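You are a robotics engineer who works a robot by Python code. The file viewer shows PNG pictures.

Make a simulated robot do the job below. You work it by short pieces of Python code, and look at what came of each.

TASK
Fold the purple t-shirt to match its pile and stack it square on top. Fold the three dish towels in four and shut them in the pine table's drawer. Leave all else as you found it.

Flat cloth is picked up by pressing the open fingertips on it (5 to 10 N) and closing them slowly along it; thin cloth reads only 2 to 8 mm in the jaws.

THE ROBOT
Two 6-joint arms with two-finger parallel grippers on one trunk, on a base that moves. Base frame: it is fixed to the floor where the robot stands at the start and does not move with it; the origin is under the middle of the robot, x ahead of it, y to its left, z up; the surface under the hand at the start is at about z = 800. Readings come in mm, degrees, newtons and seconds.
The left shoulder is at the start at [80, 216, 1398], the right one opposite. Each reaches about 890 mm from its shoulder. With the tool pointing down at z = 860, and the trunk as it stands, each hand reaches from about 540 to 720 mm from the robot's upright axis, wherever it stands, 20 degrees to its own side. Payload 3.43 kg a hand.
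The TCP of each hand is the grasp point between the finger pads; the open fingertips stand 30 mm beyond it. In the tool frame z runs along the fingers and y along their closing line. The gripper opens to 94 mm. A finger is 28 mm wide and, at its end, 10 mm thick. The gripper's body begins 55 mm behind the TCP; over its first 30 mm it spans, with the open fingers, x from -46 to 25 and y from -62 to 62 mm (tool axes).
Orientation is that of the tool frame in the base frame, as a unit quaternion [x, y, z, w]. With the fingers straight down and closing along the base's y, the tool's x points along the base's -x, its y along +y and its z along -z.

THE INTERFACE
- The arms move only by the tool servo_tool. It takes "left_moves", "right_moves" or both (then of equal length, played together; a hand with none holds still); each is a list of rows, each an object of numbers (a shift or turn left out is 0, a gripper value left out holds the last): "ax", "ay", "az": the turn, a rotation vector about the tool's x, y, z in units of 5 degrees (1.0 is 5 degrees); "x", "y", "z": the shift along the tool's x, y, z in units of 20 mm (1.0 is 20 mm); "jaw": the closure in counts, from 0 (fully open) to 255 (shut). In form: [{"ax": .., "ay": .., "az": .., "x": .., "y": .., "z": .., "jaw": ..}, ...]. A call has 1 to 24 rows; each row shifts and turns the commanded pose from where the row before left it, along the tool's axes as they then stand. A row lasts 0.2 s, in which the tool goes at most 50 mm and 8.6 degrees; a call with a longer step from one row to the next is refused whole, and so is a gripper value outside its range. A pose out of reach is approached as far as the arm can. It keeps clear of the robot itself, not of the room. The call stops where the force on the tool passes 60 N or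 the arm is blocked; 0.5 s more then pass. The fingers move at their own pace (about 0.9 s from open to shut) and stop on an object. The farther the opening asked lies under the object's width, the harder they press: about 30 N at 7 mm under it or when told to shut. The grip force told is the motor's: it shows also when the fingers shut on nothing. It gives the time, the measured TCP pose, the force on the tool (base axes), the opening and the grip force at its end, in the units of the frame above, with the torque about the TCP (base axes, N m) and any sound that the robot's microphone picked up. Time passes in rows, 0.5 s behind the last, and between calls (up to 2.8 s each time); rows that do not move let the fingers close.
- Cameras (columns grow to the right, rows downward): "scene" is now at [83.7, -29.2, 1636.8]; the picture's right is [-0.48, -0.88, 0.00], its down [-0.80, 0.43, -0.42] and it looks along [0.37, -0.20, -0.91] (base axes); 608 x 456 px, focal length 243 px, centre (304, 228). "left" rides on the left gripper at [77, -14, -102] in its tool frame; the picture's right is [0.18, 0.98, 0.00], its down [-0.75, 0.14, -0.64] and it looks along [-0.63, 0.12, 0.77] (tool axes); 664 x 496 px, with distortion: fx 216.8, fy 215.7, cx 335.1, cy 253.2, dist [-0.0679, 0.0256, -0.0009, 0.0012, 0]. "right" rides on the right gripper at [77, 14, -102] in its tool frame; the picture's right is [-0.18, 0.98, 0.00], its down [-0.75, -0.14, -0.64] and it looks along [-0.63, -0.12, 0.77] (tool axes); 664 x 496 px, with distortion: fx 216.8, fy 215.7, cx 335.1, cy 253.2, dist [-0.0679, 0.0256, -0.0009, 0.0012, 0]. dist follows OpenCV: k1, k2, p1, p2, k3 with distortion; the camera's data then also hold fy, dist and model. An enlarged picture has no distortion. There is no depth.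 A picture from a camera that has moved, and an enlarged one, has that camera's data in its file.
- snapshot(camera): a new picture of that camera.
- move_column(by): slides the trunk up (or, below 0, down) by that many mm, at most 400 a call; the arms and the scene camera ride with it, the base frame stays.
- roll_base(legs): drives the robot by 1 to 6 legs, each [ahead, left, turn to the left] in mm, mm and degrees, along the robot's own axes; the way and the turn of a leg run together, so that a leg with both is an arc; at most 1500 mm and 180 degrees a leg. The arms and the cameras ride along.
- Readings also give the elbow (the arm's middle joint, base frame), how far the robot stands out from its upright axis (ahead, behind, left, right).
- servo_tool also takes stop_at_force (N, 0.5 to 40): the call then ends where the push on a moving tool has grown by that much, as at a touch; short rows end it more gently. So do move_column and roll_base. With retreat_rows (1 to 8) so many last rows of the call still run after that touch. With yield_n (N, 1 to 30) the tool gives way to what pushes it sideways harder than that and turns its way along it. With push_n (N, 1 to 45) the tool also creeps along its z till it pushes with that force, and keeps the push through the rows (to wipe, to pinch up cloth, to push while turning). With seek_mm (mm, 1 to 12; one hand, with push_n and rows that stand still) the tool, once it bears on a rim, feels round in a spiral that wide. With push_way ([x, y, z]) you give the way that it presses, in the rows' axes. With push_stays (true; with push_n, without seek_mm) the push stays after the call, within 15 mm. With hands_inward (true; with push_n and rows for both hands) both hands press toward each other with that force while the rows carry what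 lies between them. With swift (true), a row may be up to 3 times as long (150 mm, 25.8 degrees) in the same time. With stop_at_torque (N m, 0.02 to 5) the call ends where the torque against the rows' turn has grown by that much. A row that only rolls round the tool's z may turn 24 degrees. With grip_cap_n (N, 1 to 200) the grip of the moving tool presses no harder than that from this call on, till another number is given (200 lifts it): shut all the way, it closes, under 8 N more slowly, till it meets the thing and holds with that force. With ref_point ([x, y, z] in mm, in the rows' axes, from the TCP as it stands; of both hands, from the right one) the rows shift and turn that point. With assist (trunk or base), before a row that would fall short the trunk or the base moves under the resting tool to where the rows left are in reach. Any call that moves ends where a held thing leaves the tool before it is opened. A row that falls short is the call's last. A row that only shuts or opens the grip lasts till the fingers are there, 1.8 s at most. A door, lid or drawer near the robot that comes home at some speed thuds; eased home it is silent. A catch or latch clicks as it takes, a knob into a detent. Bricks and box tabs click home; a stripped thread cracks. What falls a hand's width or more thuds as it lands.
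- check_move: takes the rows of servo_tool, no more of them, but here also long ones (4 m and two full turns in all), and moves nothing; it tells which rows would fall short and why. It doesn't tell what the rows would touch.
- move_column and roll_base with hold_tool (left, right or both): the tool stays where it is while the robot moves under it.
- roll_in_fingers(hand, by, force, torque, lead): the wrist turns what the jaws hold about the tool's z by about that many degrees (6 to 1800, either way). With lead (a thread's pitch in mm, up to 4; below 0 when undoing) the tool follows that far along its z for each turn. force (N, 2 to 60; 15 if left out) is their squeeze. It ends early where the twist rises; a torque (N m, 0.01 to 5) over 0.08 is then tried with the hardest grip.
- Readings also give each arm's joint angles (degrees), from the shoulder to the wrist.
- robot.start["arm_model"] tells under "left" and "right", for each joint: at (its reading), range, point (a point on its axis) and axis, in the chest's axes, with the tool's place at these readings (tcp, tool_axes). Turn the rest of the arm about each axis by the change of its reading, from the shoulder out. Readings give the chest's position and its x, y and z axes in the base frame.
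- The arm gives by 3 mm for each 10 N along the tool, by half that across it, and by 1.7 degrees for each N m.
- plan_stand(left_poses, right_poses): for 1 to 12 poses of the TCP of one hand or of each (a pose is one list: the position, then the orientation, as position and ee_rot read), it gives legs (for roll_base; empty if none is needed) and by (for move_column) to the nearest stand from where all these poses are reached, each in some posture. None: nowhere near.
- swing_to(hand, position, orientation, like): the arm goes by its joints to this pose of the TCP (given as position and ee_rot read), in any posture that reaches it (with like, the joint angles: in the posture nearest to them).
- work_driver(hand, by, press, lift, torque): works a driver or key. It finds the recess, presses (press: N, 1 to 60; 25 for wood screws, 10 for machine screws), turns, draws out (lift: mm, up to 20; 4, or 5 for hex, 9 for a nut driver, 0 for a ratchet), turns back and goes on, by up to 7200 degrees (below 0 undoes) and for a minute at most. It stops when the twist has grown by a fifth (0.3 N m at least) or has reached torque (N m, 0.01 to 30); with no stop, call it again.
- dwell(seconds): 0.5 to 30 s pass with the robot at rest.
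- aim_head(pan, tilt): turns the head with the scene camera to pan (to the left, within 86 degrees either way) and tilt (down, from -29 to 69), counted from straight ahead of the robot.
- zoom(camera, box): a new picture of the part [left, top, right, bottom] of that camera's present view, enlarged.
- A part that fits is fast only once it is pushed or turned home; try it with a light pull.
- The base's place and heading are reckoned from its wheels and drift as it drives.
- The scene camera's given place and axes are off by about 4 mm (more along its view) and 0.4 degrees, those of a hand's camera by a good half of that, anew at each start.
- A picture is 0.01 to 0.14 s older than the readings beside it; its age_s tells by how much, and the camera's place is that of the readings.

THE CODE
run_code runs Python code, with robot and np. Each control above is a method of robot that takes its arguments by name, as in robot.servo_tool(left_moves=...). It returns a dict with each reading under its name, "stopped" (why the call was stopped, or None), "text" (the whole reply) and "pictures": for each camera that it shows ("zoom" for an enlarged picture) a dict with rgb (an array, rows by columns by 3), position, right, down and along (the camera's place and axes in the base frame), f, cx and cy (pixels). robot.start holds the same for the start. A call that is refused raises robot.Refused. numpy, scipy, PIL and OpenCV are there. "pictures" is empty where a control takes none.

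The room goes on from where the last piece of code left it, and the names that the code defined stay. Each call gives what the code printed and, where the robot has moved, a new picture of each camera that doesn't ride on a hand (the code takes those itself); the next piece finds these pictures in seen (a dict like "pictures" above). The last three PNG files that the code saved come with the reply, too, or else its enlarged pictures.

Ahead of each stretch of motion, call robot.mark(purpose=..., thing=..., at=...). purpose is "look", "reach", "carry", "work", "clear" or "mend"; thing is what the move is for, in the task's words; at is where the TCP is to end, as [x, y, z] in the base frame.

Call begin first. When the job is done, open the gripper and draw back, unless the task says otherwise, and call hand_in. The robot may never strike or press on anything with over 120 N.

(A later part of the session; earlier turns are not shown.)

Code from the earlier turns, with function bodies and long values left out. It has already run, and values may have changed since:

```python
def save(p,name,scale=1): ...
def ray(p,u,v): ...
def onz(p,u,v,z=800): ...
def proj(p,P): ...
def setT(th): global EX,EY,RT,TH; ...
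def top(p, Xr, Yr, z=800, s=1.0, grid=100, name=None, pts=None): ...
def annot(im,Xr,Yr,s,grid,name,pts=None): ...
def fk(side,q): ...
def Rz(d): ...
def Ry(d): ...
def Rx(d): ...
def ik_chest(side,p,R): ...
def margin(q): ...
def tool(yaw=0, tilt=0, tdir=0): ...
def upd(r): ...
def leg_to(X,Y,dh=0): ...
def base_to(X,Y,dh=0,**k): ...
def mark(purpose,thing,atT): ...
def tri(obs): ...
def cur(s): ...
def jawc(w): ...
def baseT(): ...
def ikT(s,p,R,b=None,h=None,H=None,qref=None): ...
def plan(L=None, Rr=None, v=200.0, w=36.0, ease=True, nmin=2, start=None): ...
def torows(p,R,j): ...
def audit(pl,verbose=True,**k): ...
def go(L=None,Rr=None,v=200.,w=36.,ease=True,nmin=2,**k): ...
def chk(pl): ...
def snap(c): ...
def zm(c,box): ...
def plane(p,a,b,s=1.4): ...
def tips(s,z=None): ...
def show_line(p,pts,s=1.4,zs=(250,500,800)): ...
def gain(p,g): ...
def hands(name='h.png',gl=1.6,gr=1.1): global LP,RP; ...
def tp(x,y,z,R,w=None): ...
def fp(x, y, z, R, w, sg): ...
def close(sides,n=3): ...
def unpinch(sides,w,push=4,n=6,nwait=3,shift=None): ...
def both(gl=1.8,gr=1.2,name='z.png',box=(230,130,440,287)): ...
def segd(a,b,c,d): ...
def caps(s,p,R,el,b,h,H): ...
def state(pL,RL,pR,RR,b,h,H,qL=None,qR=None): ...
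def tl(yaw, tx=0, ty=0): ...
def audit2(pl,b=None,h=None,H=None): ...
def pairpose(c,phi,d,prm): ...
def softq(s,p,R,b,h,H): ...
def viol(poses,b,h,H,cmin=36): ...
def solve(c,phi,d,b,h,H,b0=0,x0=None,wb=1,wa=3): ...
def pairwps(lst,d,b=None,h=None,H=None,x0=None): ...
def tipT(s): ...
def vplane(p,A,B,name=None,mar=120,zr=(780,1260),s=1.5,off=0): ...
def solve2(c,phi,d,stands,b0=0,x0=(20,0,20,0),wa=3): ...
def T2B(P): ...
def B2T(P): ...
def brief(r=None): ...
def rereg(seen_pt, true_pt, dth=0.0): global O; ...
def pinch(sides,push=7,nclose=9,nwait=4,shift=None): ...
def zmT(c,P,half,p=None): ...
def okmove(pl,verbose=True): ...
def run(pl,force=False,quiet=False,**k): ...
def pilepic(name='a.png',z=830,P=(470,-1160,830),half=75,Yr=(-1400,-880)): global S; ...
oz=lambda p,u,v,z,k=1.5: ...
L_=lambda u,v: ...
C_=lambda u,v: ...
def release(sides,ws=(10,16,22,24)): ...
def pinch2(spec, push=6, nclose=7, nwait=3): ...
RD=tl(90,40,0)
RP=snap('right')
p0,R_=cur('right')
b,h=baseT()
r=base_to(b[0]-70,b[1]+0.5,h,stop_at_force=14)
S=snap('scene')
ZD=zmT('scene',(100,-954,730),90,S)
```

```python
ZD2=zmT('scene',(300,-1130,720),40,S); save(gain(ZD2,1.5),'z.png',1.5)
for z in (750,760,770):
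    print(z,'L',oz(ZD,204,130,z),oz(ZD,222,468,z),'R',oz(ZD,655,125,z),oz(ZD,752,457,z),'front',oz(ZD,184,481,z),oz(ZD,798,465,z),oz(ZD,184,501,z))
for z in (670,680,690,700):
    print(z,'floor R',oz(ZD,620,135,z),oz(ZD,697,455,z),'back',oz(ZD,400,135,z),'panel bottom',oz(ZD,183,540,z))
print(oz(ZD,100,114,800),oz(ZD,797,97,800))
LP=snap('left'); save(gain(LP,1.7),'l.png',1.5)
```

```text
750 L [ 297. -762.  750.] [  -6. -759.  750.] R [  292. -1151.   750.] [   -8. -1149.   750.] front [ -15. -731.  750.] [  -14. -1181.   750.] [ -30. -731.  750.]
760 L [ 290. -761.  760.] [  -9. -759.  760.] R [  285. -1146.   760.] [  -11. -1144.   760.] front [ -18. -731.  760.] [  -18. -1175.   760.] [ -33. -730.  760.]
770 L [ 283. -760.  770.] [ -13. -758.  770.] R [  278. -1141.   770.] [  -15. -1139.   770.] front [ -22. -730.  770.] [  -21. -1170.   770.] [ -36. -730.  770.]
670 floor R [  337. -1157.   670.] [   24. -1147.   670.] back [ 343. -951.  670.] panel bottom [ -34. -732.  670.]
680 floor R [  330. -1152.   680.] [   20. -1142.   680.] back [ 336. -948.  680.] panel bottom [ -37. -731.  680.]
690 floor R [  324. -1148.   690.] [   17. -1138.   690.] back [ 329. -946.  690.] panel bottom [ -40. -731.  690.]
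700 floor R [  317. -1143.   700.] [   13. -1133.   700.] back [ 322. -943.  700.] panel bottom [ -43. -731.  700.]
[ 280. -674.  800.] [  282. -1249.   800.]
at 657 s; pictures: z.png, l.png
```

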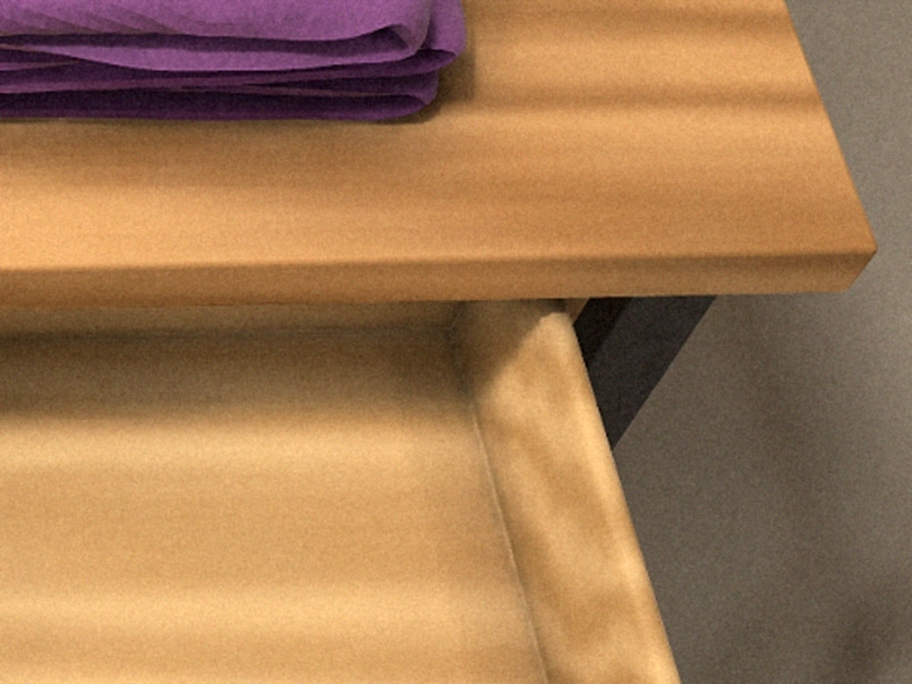

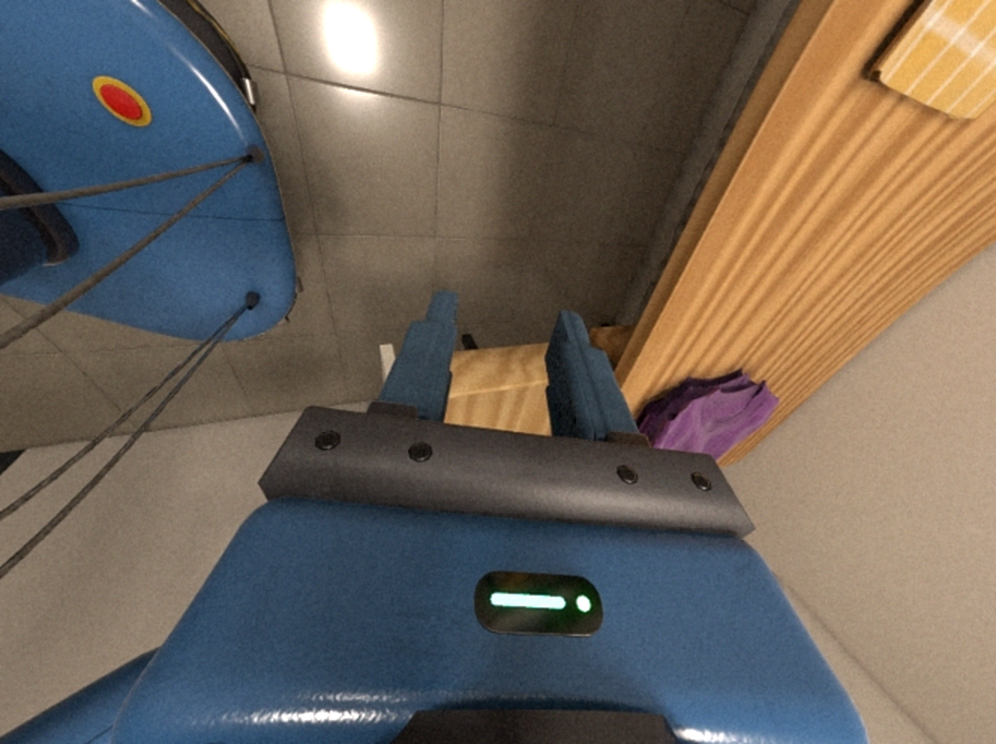

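```python
ZY=zmT('scene',(480,-229,800),60,S); top(ZY,(250,700),(-500,50),802,1.6,50,'t.png')
res=[]
for hh,bx in ((-29,80),(-40,60),(-50,40)):
  for dy in (150,200,250,300,350):
    for H in (1370,1430):
      for ln in (0,6):
        RL=tl(-180,-ln,0); RR=tl(0,ln,0)
        pL=tp(578,-229,800,RL)[0]; pR=tp(383,-229,800,RR)[0]
        s=state(pL,RL,pR,RR,np.array([bx,-229+dy]),hh,H)
        if s is not None:
            rel=lambda p:(Rz(-hh)@(p-np.array([bx,-229+dy,0])))[:2].round()
            print(hh,dy,H,ln,s[:3],s[3].astype(int),s[4].astype(int),rel(pL),rel(pR))
```

```text
(np.float64(16.9), np.float64(13.3), 43) [ -14   14    0   84    0  -98 -137] [ -42   -1    0  103    0 -102   13] [508. 110.] [338.  16.]
-29 150 1370 6 (np.float64(13.9), np.float64(19.2), 70) [ -12   17    0   80    4 -101 -139] [-43  -5   0 107  -1 -96  14] [511. 112.] [335.  14.]
-29 150 1430 0 (np.float64(28.0), np.float64(24.1), 45) [ -14   14    0   73    0  -87 -137] [-42  -1   0  92   0 -91  13] [508. 110.] [338.  16.]
-29 150 1430 6 (np.float64(25.1), np.float64(30.0), 74) [ -12   18    0   68    4  -90 -139] [-43  -5   0  96  -1 -85  14] [511. 112.] [335.  14.]
-29 200 1370 0 (np.float64(19.5), np.float64(13.2), 54) [ -18   20    0   76    0  -95 -133] [ -34   -3    0  104    0 -102    5] [533.  67.] [362. -28.]
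-29 200 1370 6 (np.float64(17.1), np.float64(19.3), 83) [ -16   23    0   71    4  -98 -134] [-34  -6   0 108  -1 -96   5] [535.  68.] [359. -30.]
-29 200 1430 0 (np.float64(31.1), np.float64(24.0), 57) [ -18   21    0   63    0  -84 -133] [-34  -3   0  94   0 -91   5] [533.  67.] [362. -28.]
-29 200 1430 6 (np.float64(29.1), np.float64(30.1), 89) [ -16   25    0   57    4  -86 -135] [-34  -6   0  97  -1 -85   5] [535.  68.] [359. -30.]
-29 250 1370 0 (np.float64(23.4), np.float64(13.2), 62) [ -22   27    0   65    0  -92 -129] [ -25   -3    0  104    0 -102   -4] [557.  23.] [386. -72.]
-29 250 1370 6 (np.float64(21.8), np.float64(19.4), 96) [ -20   30    0   59    5  -93 -131] [-25  -7   0 108   0 -96  -4] [560.  24.] [383. -73.]
-29 250 1430 0 (np.float64(29.5), np.float64(24.0), 66) [ -22   29    0   49    0  -79 -129] [-25  -3   0  94   0 -91  -4] [557.  23.] [386. -72.]
-29 250 1430 6 (np.float64(21.6), np.float64(30.1), 103) [ -20   34    0   42    5  -79 -132] [-25  -6   0  97   0 -85  -4] [560.  24.] [383. -73.]
-29 300 1370 0 (np.float64(29.5), np.float64(13.3), 70) [ -25   36    0   50    0  -86 -126] [ -17   -2    0  103    0 -102  -12] [581. -21.] [ 410. -115.]
-29 300 1370 6 (np.float64(22.3), np.float64(19.2), 107) [ -23   40    0   42    5  -86 -128] [-16  -5   0 107   1 -96 -13] [584. -19.] [ 408. -117.]
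-29 300 1430 0 (np.float64(3.6), np.float64(24.1), 78) [ -25   43    0   24    0  -67 -126] [-17  -2   0  92   0 -91 -12] [581. -21.] [ 410. -115.]
-29 350 1370 0 (np.float64(-3.1), np.float64(13.5), 81) [ -28   53    0   17    0  -70 -123] [  -9    1    0  101    0 -101  -20] [605. -65.] [ 435. -159.]
-40 150 1370 0 (np.float64(15.4), np.float64(15.0), 35) [   0    9    0   90    0 -100 -140] [ -49    8    0   92    0 -100    9] [493. 218.] [344.  93.]
-40 150 1370 6 (np.float64(11.9), np.float64(20.3), 59) [   2   12    0   86    4 -103 -142] [-50   4   0  97  -1 -95  10] [496. 220.] [341.  91.]
-40 150 1430 0 (np.float64(26.3), np.float64(25.9), 36) [   0   10    0   79    0  -89 -140] [-49   8   0  81   0 -89   9] [493. 218.] [344.  93.]
-40 150 1430 6 (np.float64(22.9), np.float64(31.1), 63) [   2   13    0   74    4  -92 -142] [-50   4   0  85  -1 -84  10] [496. 220.] [341.  91.]
-40 200 1370 0 (np.float64(17.3), np.float64(14.8), 47) [  -5   15    0   83    0  -98 -135] [ -42    7    0   93    0 -100    2] [525. 180.] [376.  54.]
-40 200 1370 6 (np.float64(14.4), np.float64(20.2), 75) [  -2   18    0   79    4 -101 -137] [-43   3   0  98   0 -95   2] [528. 182.] [374.  52.]
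-40 200 1430 0 (np.float64(28.4), np.float64(25.7), 49) [  -5   15    0   71    0  -87 -135] [-42   7   0  82   0 -89   2] [525. 180.] [376.  54.]
-40 200 1430 6 (np.float64(25.7), np.float64(31.0), 79) [  -2   19    0   66    4  -89 -138] [-43   3   0  87   0 -84   3] [528. 182.] [374.  52.]
-40 250 1370 0 (np.float64(20.1), np.float64(14.8), 57) [  -9   21    0   74    0  -95 -131] [ -35    7    0   93    0 -100   -5] [558. 141.] [408.  16.]
-40 250 1370 6 (np.float64(17.9), np.float64(20.2), 88) [  -7   24    0   69    4  -97 -133] [-35   3   0  97   1 -95  -5] [560. 143.] [406.  14.]
-40 250 1430 0 (np.float64(31.8), np.float64(25.7), 60) [  -9   22    0   61    0  -83 -131] [-35   8   0  82   0 -89  -5] [558. 141.] [408.  16.]
-40 250 1430 6 (np.float64(30.0), np.float64(31.0), 94) [  -7   26    0   55    4  -85 -134] [-35   4   0  86   1 -84  -5] [560. 143.] [406.  14.]
-40 300 1370 0 (np.float64(24.4), np.float64(15.2), 65) [ -12   28    0   62    0  -91 -128] [ -28    8    0   91    0 -100  -12] [590. 103.] [440. -22.]
-40 300 1370 6 (np.float64(23.0), np.float64(20.3), 100) [ -10   32    0   57    5  -92 -130] [-27   5   0  96   1 -95 -12] [592. 105.] [438. -24.]
-40 300 1430 0 (np.float64(26.1), np.float64(26.0), 69) [ -12   31    0   46    0  -77 -128] [-28   9   0  80   0 -89 -12] [590. 103.] [440. -22.]
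-40 300 1430 6 (np.float64(17.4), np.float64(31.1), 108) [ -10   36    0   37    5  -77 -131] [-27   5   0  85   1 -84 -13] [592. 105.] [438. -24.]
-40 350 1370 0 (np.float64(26.1), np.float64(15.8), 73) [ -16   38    0   46    0  -84 -124] [-22  11   0  89   0 -99 -18] [622.  65.] [472. -60.]
-40 350 1370 6 (np.float64(17.5), np.float64(20.6), 111) [ -14   42    0   37    5  -83 -127] [-20   7   0  93   2 -94 -19] [624.  67.] [470. -63.]
-50 150 1370 0 (np.float64(14.5), np.float64(18.2), 24) [  15    6    0   94    0 -100 -145] [-56  17   0  80   0 -97   6] [461. 316.] [335. 166.]
-50 150 1370 6 (np.float64(10.6), np.float64(22.7), 44) [  17    9    0   90    3 -104 -146] [-57  13   0  86  -1 -92   7] [463. 318.] [333. 164.]
-50 150 1430 0 (np.float64(25.4), np.float64(29.4), 25) [  15    6    0   83    0  -90 -145] [-56  18   0  68   0 -86   6] [461. 316.] [335. 166.]
-50 150 1430 6 (np.float64(21.5), np.float64(33.8), 47) [  17   10    0   79    3  -93 -147] [-57  13   0  74  -1 -81   7] [463. 318.] [333. 164.]
-50 200 1370 0 (np.float64(15.9), np.float64(18.0), 38) [   9   11    0   88    0  -99 -139] [-50  16   0  81   0 -97   0] [499. 284.] [374. 134.]
-50 200 1370 6 (np.float64(12.6), np.float64(22.6), 63) [  11   14    0   84    4 -102 -141] [-50  12   0  86   0 -92   0] [501. 286.] [372. 132.]
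-50 200 1430 0 (np.float64(26.9), np.float64(29.2), 39) [   9   12    0   77    0  -88 -139] [-50  17   0  69   0 -86   0] [499. 284.] [374. 134.]
-50 200 1430 6 (np.float64(23.7), np.float64(33.6), 67) [  11   15    0   72    4  -91 -141] [-50  13   0  75   0 -81   0] [501. 286.] [372. 132.]
-50 250 1370 0 (np.float64(18.1), np.float64(18.2), 49) [   4   17    0   80    0  -97 -134] [-44  17   0  80   0 -97  -6] [537. 251.] [412. 102.]
-50 250 1370 6 (np.float64(15.4), np.float64(22.7), 78) [   7   20    0   76    4 -100 -136] [-43  13   0  86   1 -92  -7] [539. 254.] [410. 100.]
-50 250 1430 0 (np.float64(29.4), np.float64(29.4), 52) [   4   18    0   68    0  -86 -134] [-44  18   0  68   0 -86  -6] [537. 251.] [412. 102.]
-50 250 1430 6 (np.float64(26.9), np.float64(33.8), 82) [   7   21    0   63    4  -88 -137] [-43  13   0  74   1 -81  -7] [539. 254.] [410. 100.]
-50 300 1370 0 (np.float64(21.3), np.float64(18.8), 59) [   0   23    0   71    0  -94 -130] [-38  18   0  78   0 -96 -12] [576. 219.] [450.  70.]
-50 300 1370 6 (np.float64(19.3), np.float64(23.1), 91) [   3   26    0   65    4  -96 -132] [-37  14   0  84   1 -92 -13] [578. 222.] [448.  68.]
-50 300 1430 0 (np.float64(33.3), np.float64(30.2), 62) [   0   25    0   57    0  -82 -130] [-38  19   0  65   0 -85 -12] [576. 219.] [450.  70.]
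-50 300 1430 6 (np.float64(30.1), np.float64(34.3), 97) [   3   29    0   50    4  -83 -133] [-37  15   0  72   1 -81 -13] [578. 222.] [448.  68.]
-50 350 1370 0 (np.float64(26.2), np.float64(19.9), 67) [  -3   31    0   58    0  -89 -127] [-32  20   0  75   0 -95 -18] [614. 187.] [489.  38.]
-50 350 1370 6 (np.float64(25.2), np.float64(23.9), 102) [  -1   35    0   52    5  -90 -129] [-31  16   0  80   2 -91 -19] [616. 190.] [487.  35.]
-50 350 1430 0 (np.float64(19.5), np.float64(31.5), 72) [  -3   35    0   40    0  -75 -127] [-32  22   0  62   0 -83 -18] [614. 187.] [489.  38.]
-50 350 1430 6 (np.float64(7.6), np.float64(35.2), 113) [  -1   41    0   28    5  -73 -131] [-31  17   0  68   2 -80 -19] [616. 190.] [487.  35.]
at 657 s; pictures: t.png
```

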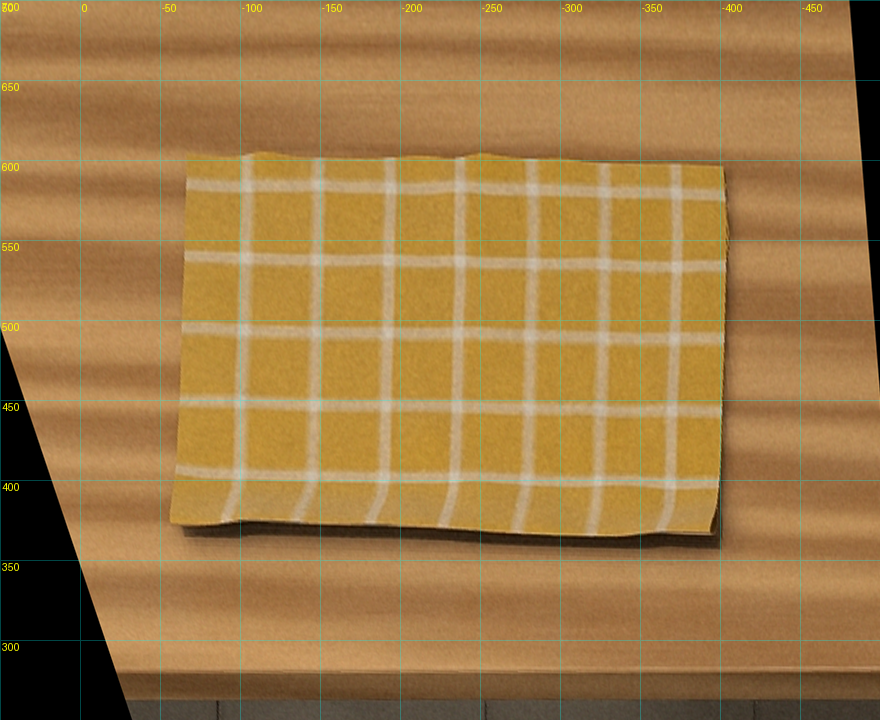

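```python
def rel2T(a,l,z,R_rel):
    b,h=baseT(); p=Rz(h)@np.array([a,l,0.])+np.array([b[0],b[1],z]); return p,Rz(h)@R_rel
def T2rel(x,y,R,b,h):
    p=Rz(-h)@np.array([x-b[0],y-b[1],0.]); return p[0],p[1],Rz(-h)@R
bY=np.array([80,17.]); 
aL=T2rel(575,-233,tl(-180),bY,-29); aR=T2rel(392,-233,tl(0),bY,-29)
pL,RL=rel2T(aL[0],aL[1],900,aL[2]); pR,RR=rel2T(aR[0],aR[1],900,aR[2])
t=tipT('right'); tL=tipT('left')
mark('clear','the drawer',pR+[0,0,30])
release(['right'],(20,27))
w1=t-26*RD[:,2]
L=[tp(*(tL+[10,0,0]),tl(-95,20,0),46),tp(*(tL+[50,-30,0]),tl(-115,12,0),50),tp(*pL,RL,56)]
Rr=[tp(*w1,tl(90,35,0),30),tp(w1[0]+5,w1[1]+15,820,tl(75,20,0),42),tp(*pR,RR,56)]
pl=plan(L,Rr,v=200); audit(pl); audit2(pl); print(okmove(pl))
```

```text
audit left rows 12 margin (np.float64(2.9), 7, array([ -17.,   13.,    0.,  106.,   -2., -112., -111.])) elbow z 1006 jump 6 end q [ -22.   28.    0.   82.    0. -109. -129.]
 audit right rows 12 margin (np.float64(-4.7), 12, array([ -25.,    3.,    0.,  117.,    0., -120.,   -4.])) elbow z 1006 jump 13 end q [ -25.    3.    0.  117.    0. -120.   -4.]
 clearance [298, 299, 305, 309, 301, 280, 256, 228, 194, 157, 118, 74, 54]
CHECK: right hand would fall short: row 10, 11, 12 (row 10: joint 5 at its end (1 is at the shoulder); short by 5.0 mm and 1.0 degrees; the last pose is in reach with the trunk moved by 50.0 mm; with assist the robot looks for a place from which the rows are in reach)
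False
at 659 s; pictures: scene
```

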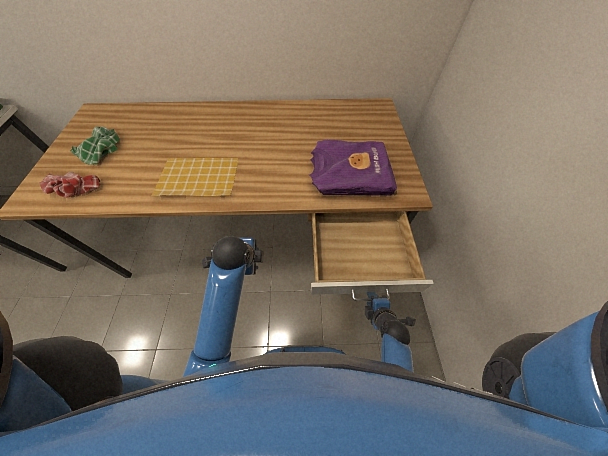

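```python
pL[2]=pR[2]=835
L=[tp(*(tL+[10,0,-10]),tl(-95,20,0),46),tp(*(tL+[50,-30,-40]),tl(-115,12,0),50),tp(*pL,RL,56)]
Rr=[tp(*w1,tl(90,35,0),30),tp(w1[0]+3,w1[1]+15,800,tl(75,20,0),42),tp(*pR,RR,56)]
pl=plan(L,Rr,v=200); audit(pl); audit2(pl)
r=run(pl,quiet=True)
mark('reach','the yellow dish towel',[392,-233,830])
upd(robot.move_column(by=60))
r=base_to(80,17,-29); brief(r)
S=snap('scene'); hands('h.png',1.7,1.1)
```

```text
audit left rows 12 margin (np.float64(11.8), 4, array([ -15.,    1.,    0.,  114.,   -3., -103.,  -98.])) elbow z 1006 jump 7 end q [ -22.   26.    0.   72.    0.  -98. -129.]
 audit right rows 12 margin (np.float64(7.1), 12, array([ -25.,   -0.,    0.,  108.,    0., -108.,   -4.])) elbow z 1006 jump 13 end q [ -25.   -0.    0.  108.    0. -108.   -4.]
 clearance [298, 299, 305, 310, 296, 277, 254, 227, 195, 158, 118, 74, 53]
t 668.3 stopped None base [97.2  9.9] -31.1 H 1430.2
  left tip [ 582.7 -261.6  895.4] F [ 2.  -0.1 -0.2] w 54.6 gf 0.1 q [ -22   26    0   72    0  -98 -129]
  right tip [ 399.9 -255.   895.4] F [ 1.4 -1.3 -1. ] w 54.9 gf 0.0 q [ -25    0    0  108    0 -108   -4]
at 668 s; pictures: scene, h.png
```

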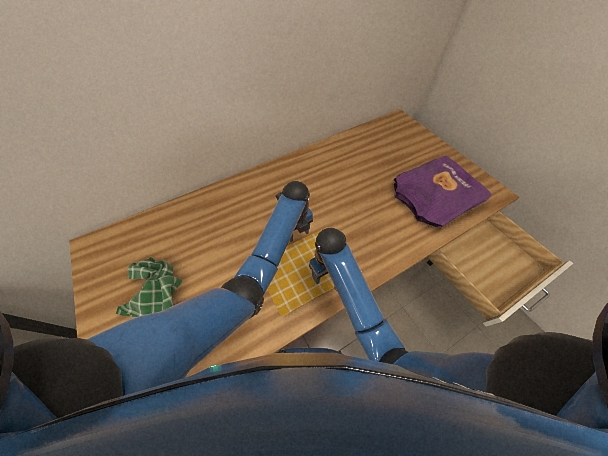

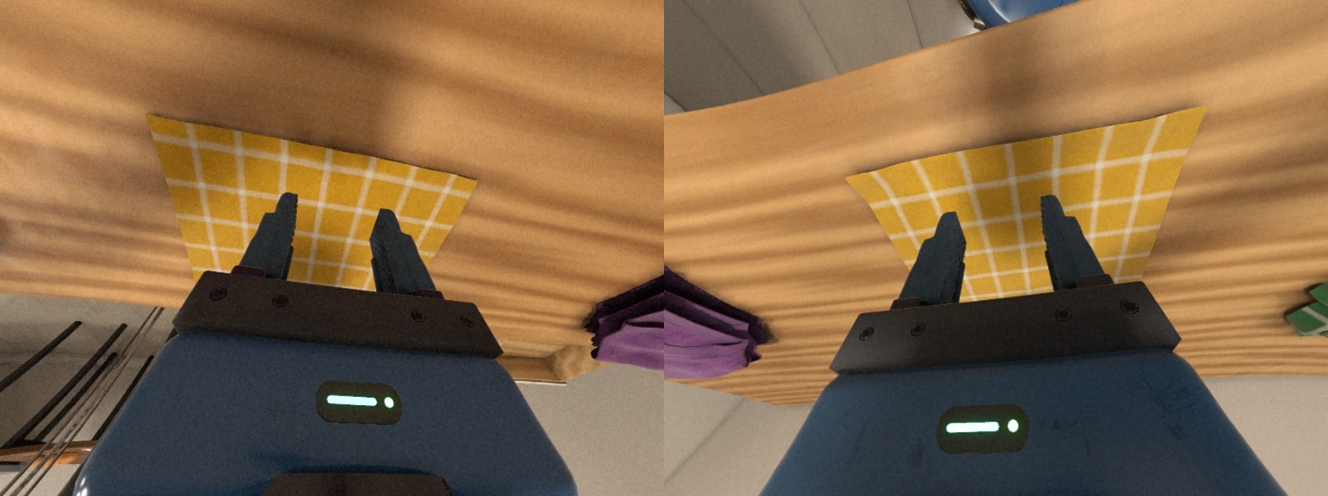

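```python
a=top(gain(LP,1.5),(250,680),(-470,20),804,1.6,50,'t1.png'); b_=top(RP,(250,680),(-470,20),804,1.6,50,'t2.png')
Z=zmT('left',(598,-240,802),90,LP); save(gain(Z,1.6),'z.png',1.5)
```

```text
at 668 s; pictures: t1.png, t2.png, z.png
```

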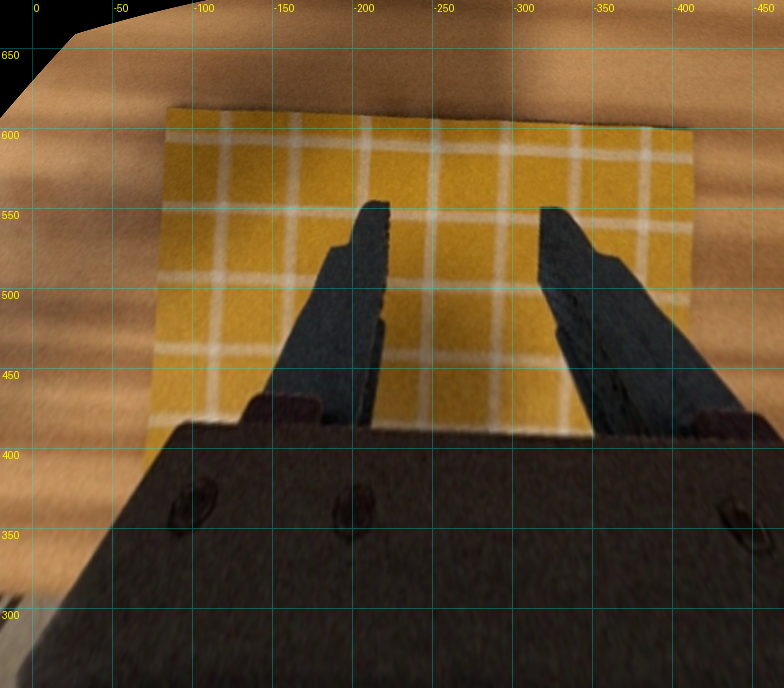

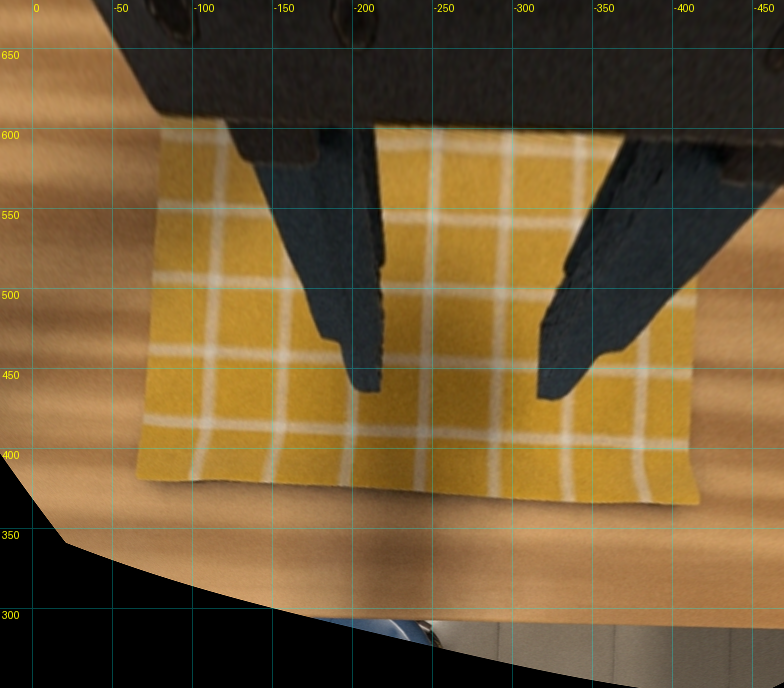

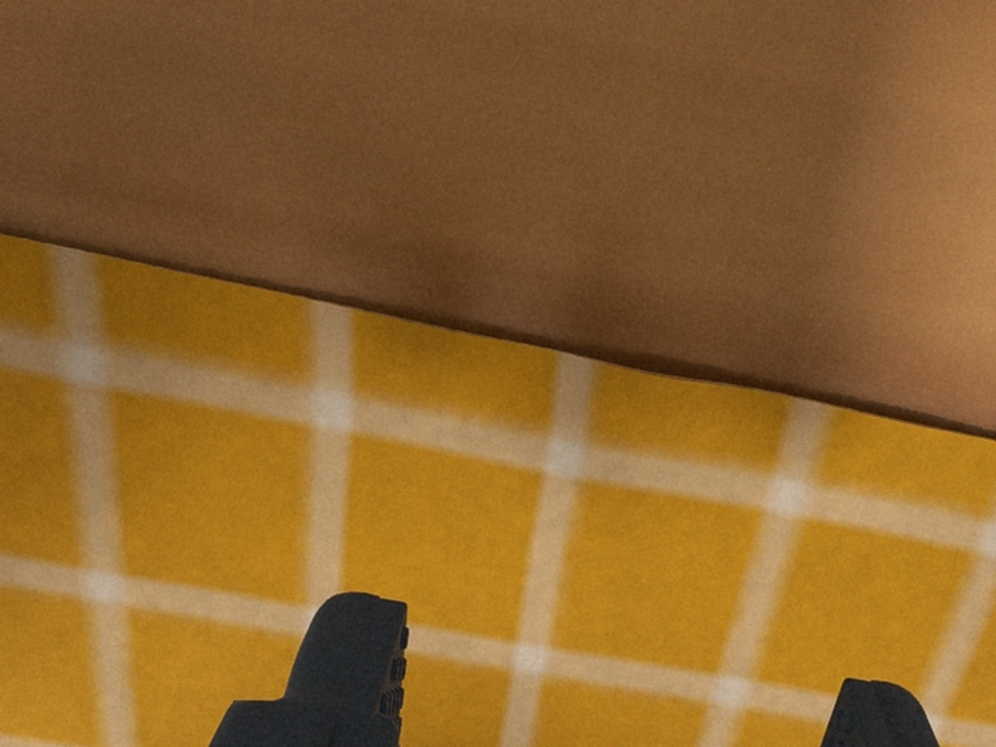

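```python
RL=tl(-182.5); RR=tl(-2.5)
pl=plan([tp(580,-247,835,RL,56),tp(580,-247,806,RL,56)],[tp(402,-240,835,RR,56),tp(402,-240,806,RR,56)],v=130); audit(pl); audit2(pl)
r=run(pl,quiet=True)
r=pinch(['left','right'],push=8,nclose=10,nwait=3)
both(1.8,1.2,'z.png',(170,110,500,357))
```

```text
audit left rows 5 margin (np.float64(17.1), 0, array([ -23.,   27.,    0.,   71.,   -0.,  -98., -129.])) elbow z 1117 jump 5 end q [ -22.   26.    0.   56.    0.  -82. -130.]
 audit right rows 5 margin (np.float64(6.9), 0, array([ -25.,   -0.,    0.,  108.,   -0., -108.,   -4.])) elbow z 1067 jump 4 end q [-27.  -1.   0.  93.  -0. -92.  -1.]
 clearance [53, 51, 49, 49, 50, 51]
t 678.2 stopped None base [97.6 10.3] -31.1 H 1430.2
  left tip [ 581.4 -246.6  802.4] F [ 0.8  0.1 10.1] w 5.2 gf 4.2 q [ -22   26    0   55    0  -81 -130]
  right tip [ 403.4 -238.5  801.8] F [-0.6 -1.9  8.1] w 2.1 gf 30.3 q [-27  -1   0  92   0 -91  -1]
at 678 s; pictures: scene, z.png
```

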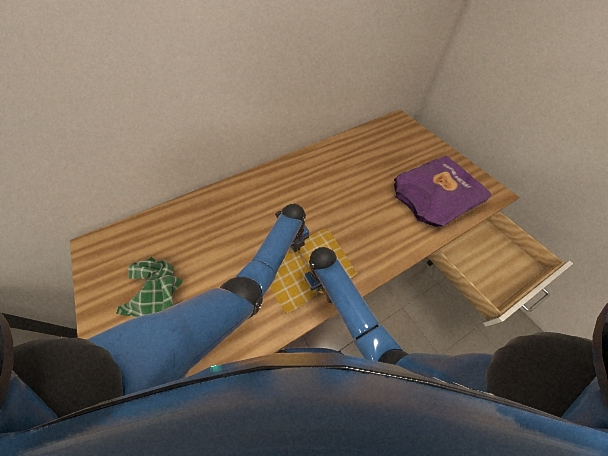

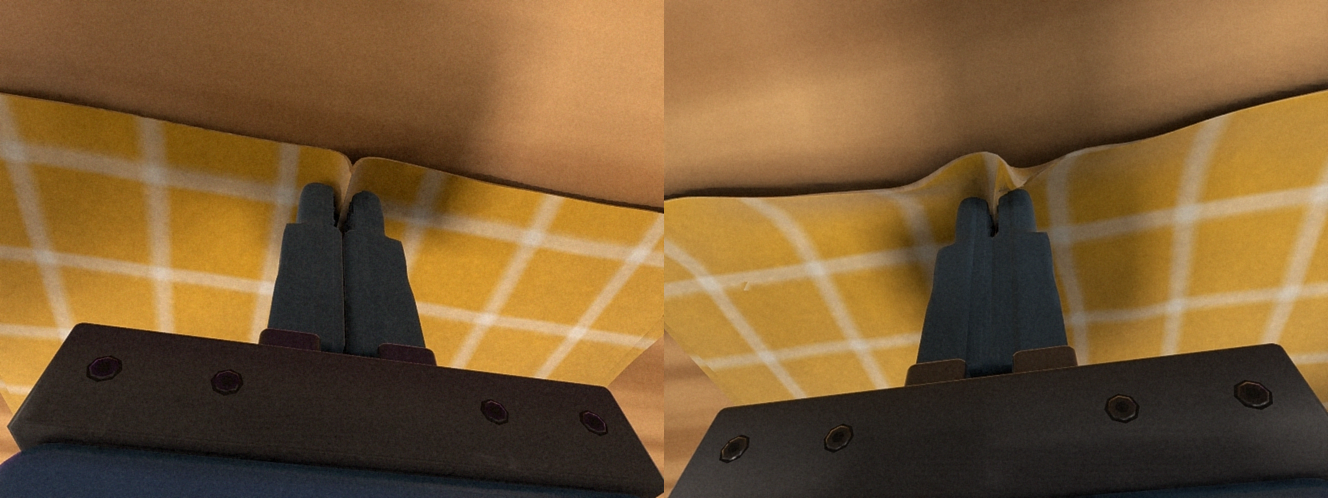

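```python
LP=snap('left'); RP=snap('right'); S=snap('scene')
top(gain(LP,1.6),(330,680),(-470,-20),804,2,50,'t1.png'); save(zmT('scene',(490,-243,802),60,S),'z.png',1.5)
Z=zmT('left',(604,-247,812),35,LP); save(gain(Z,2.2),'z2.png',1.2)
```

```text
at 678 s; pictures: t1.png, z.png, z2.png
```

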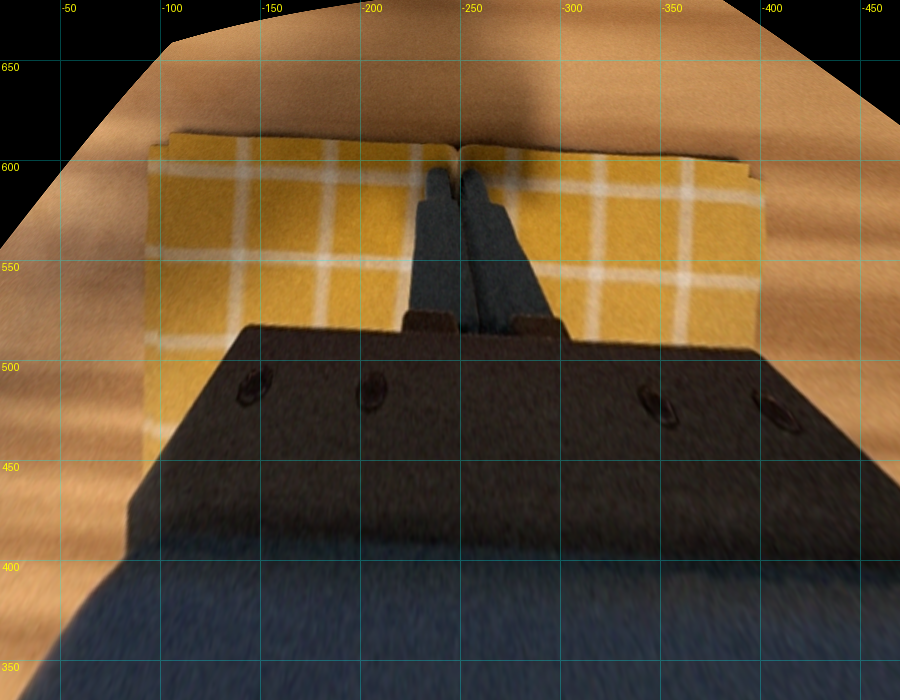

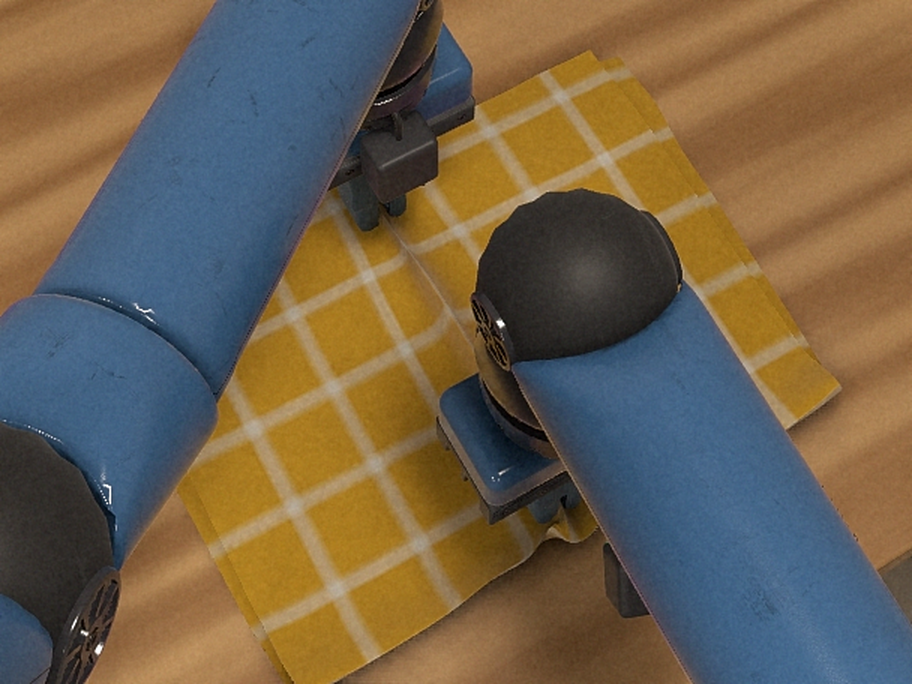

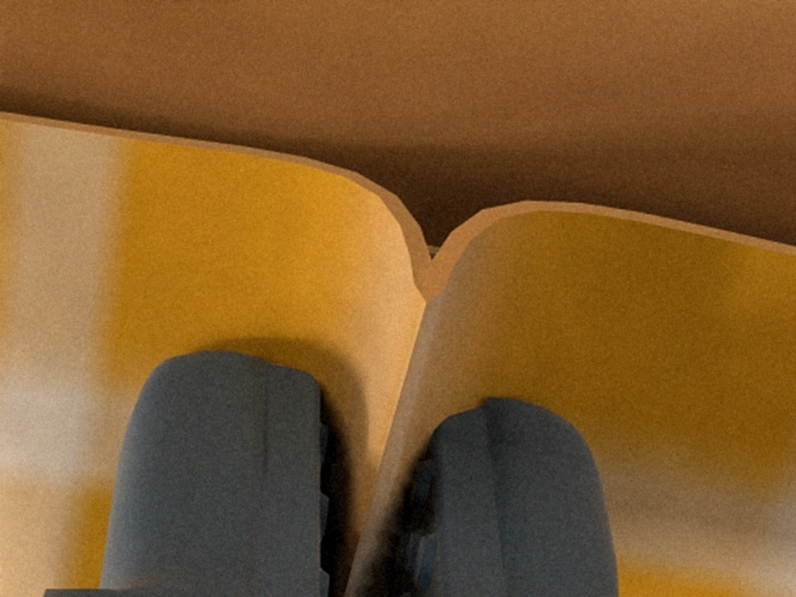

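```python
mark('work','the yellow dish towel',[403,-239,1030])
pl=plan([tp(581,-246.6,870,RL)],[tp(403.4,-238.5,870,RR)],v=100)
r=run(pl)
LP=snap('left'); RP=snap('right'); S=snap('scene')
both(1.8,1.2,'z.png',(120,80,540,394)); save(zmT('scene',(490,-243,830),60,S),'z2.png',1.5)
```

```text
t 679.7 stopped None base [97.6 10.3] -31.1 H 1430.2
  left tip [ 580.4 -246.1  865.5] F [ 0.4  0.5 -1.2] w 2.4 gf 29.6 q [ -22   24    0   70    0  -94 -130]
  right tip [ 403.4 -238.6  867.4] F [-0.1 -1.9 -0.9] w 2.1 gf 30.1 q [ -27   -1    0  104    0 -103   -1]
  err left [-0.4  0.4 -4.5] 0.4
  err right [-0.1 -0.1 -2.6] 0.2
at 680 s; pictures: scene, z.png, z2.png
```

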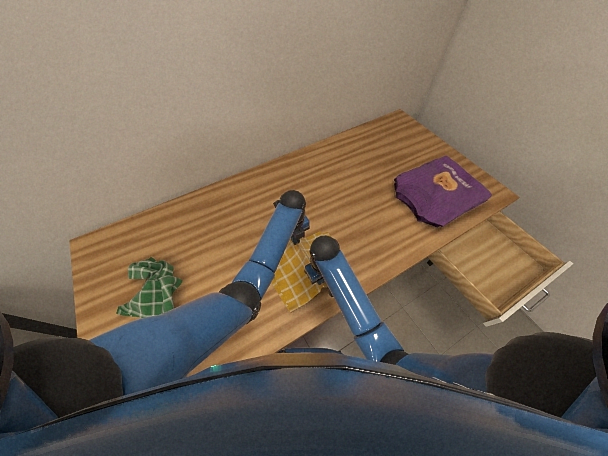

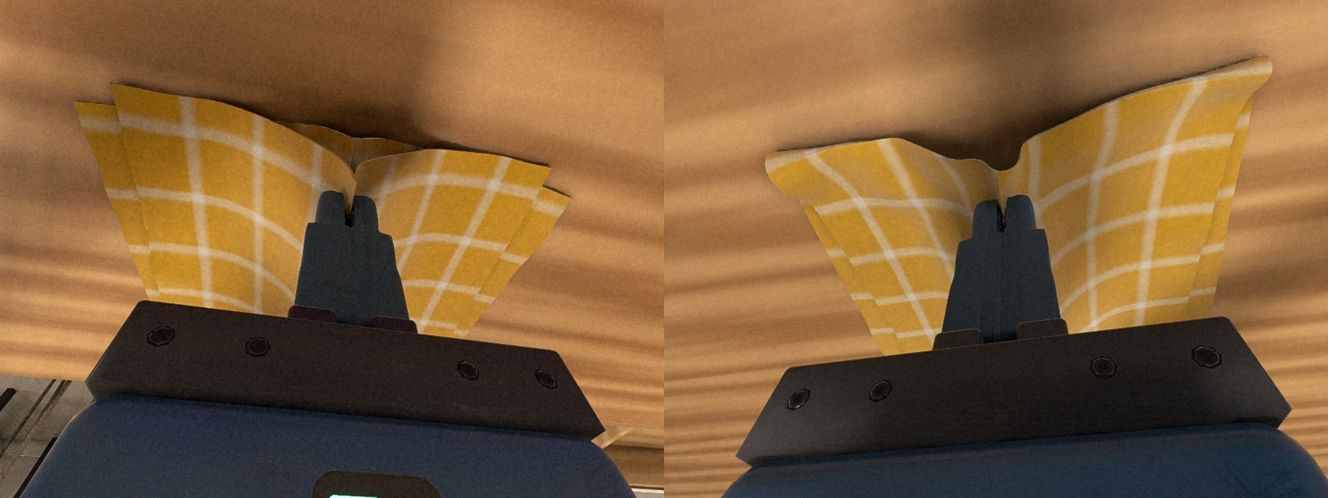

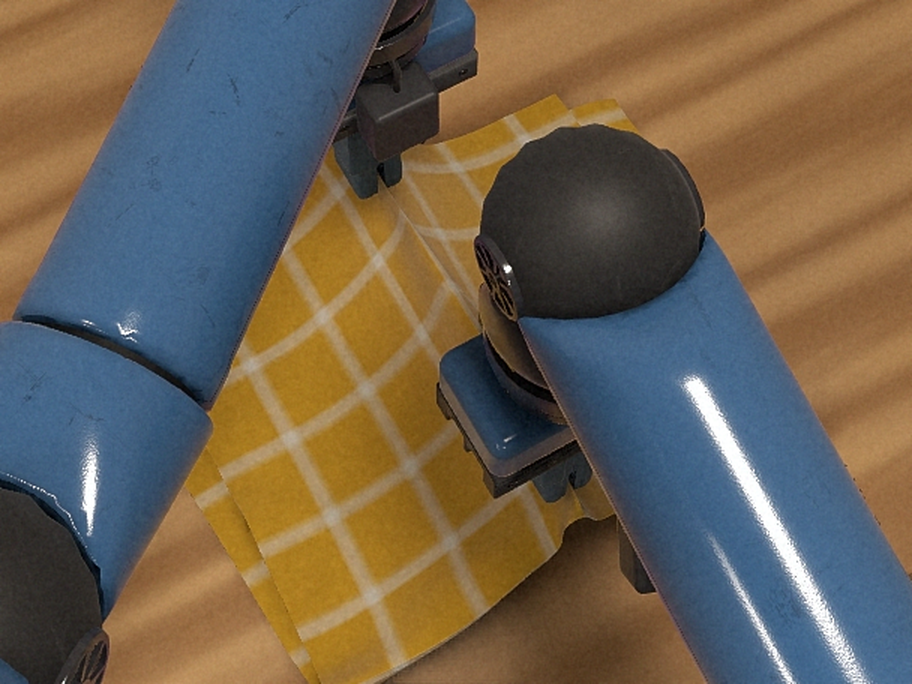

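```python
top(gain(LP,1.6),(330,680),(-470,-20),803,2,50,'t1.png')
Z=zmT('left',(604,-247,850),50,LP); save(gain(Z,2.2),'z2.png',1.5)
ZS=zmT('scene',(600,-243,830),30,S); save(gain(ZS,1.3),'z3.png',1.5)
```

```text
at 680 s; pictures: t1.png, z2.png, z3.png
```

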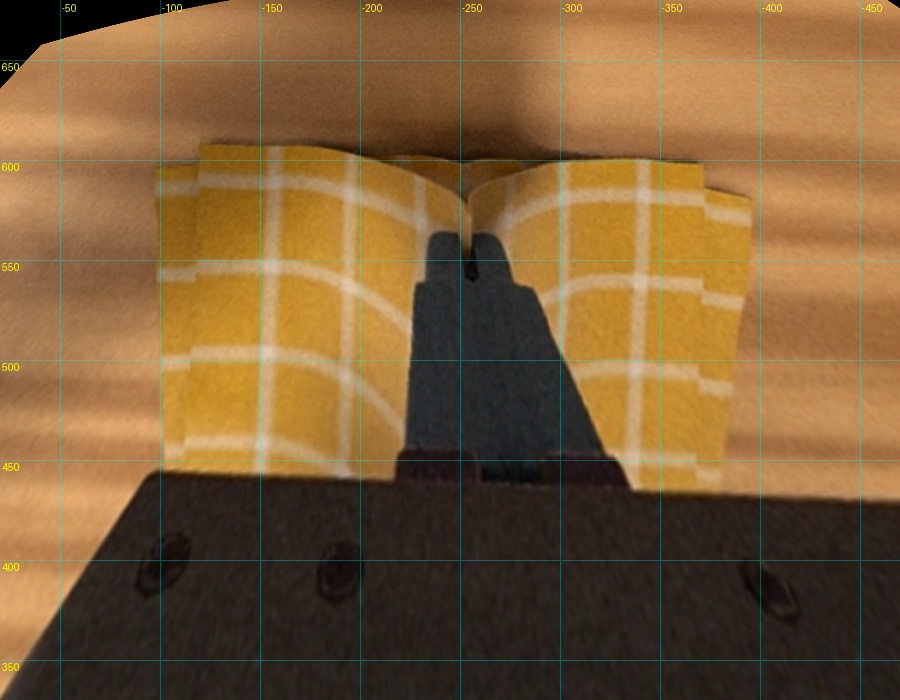

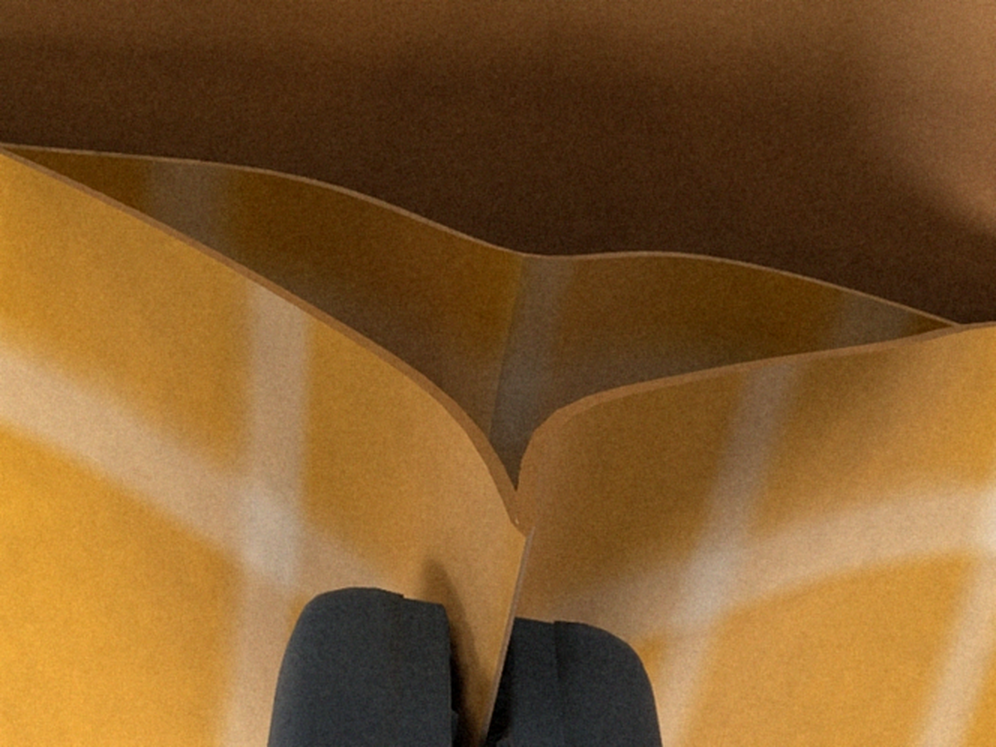

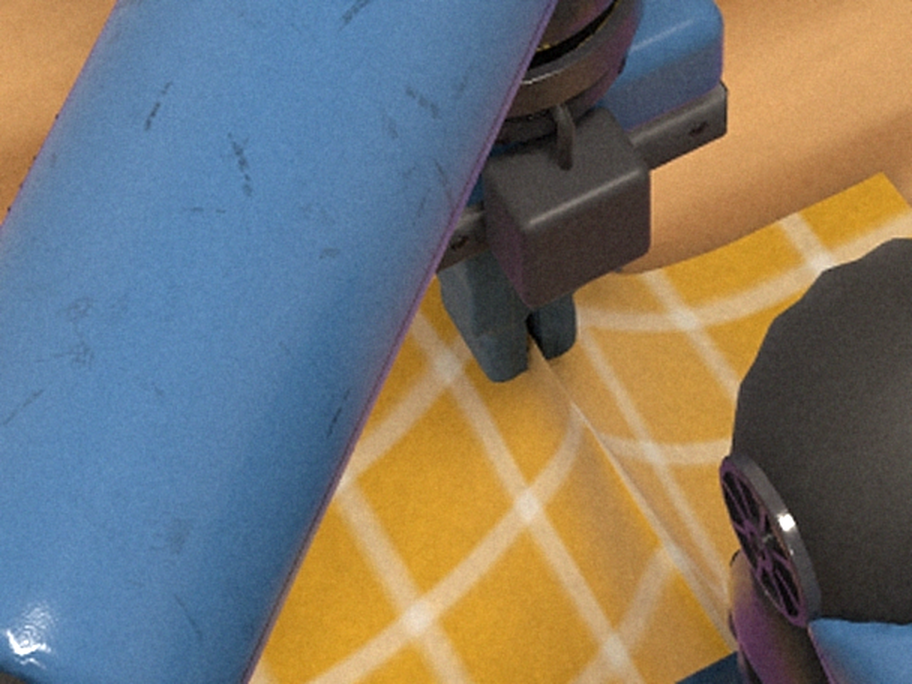

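```python
mark('mend','the yellow dish towel',[581,-247,832])
r=go([tp(581,-246.6,806,RL)],[tp(403.4,-238.5,808,RR)],v=80)
LP=snap('left'); top(gain(LP,1.6),(330,680),(-470,-20),803,2,50,'t1.png'); S=snap('scene'); save(zmT('scene',(490,-243,810),60,S),'z2.png',1.5)
```

```text
t 681.3 stopped None base [97.6 10.3] -31.1 H 1430.2
  left tip [ 581.4 -246.5  805.4] F [0.8 0.2 0.4] w 2.4 gf 30.0 q [ -22   26    0   56    0  -82 -130]
  right tip [ 403.4 -238.8  810.1] F [ 2.3 -1.4  6.8] w 2.1 gf 30.2 q [-27  -1   0  94   0 -93  -1]
  err left [ 0.4  0.1 -0.6] 0.0
  err right [-0.  -0.3  2.1] 0.1
at 681 s; pictures: scene, t1.png, z2.png
```

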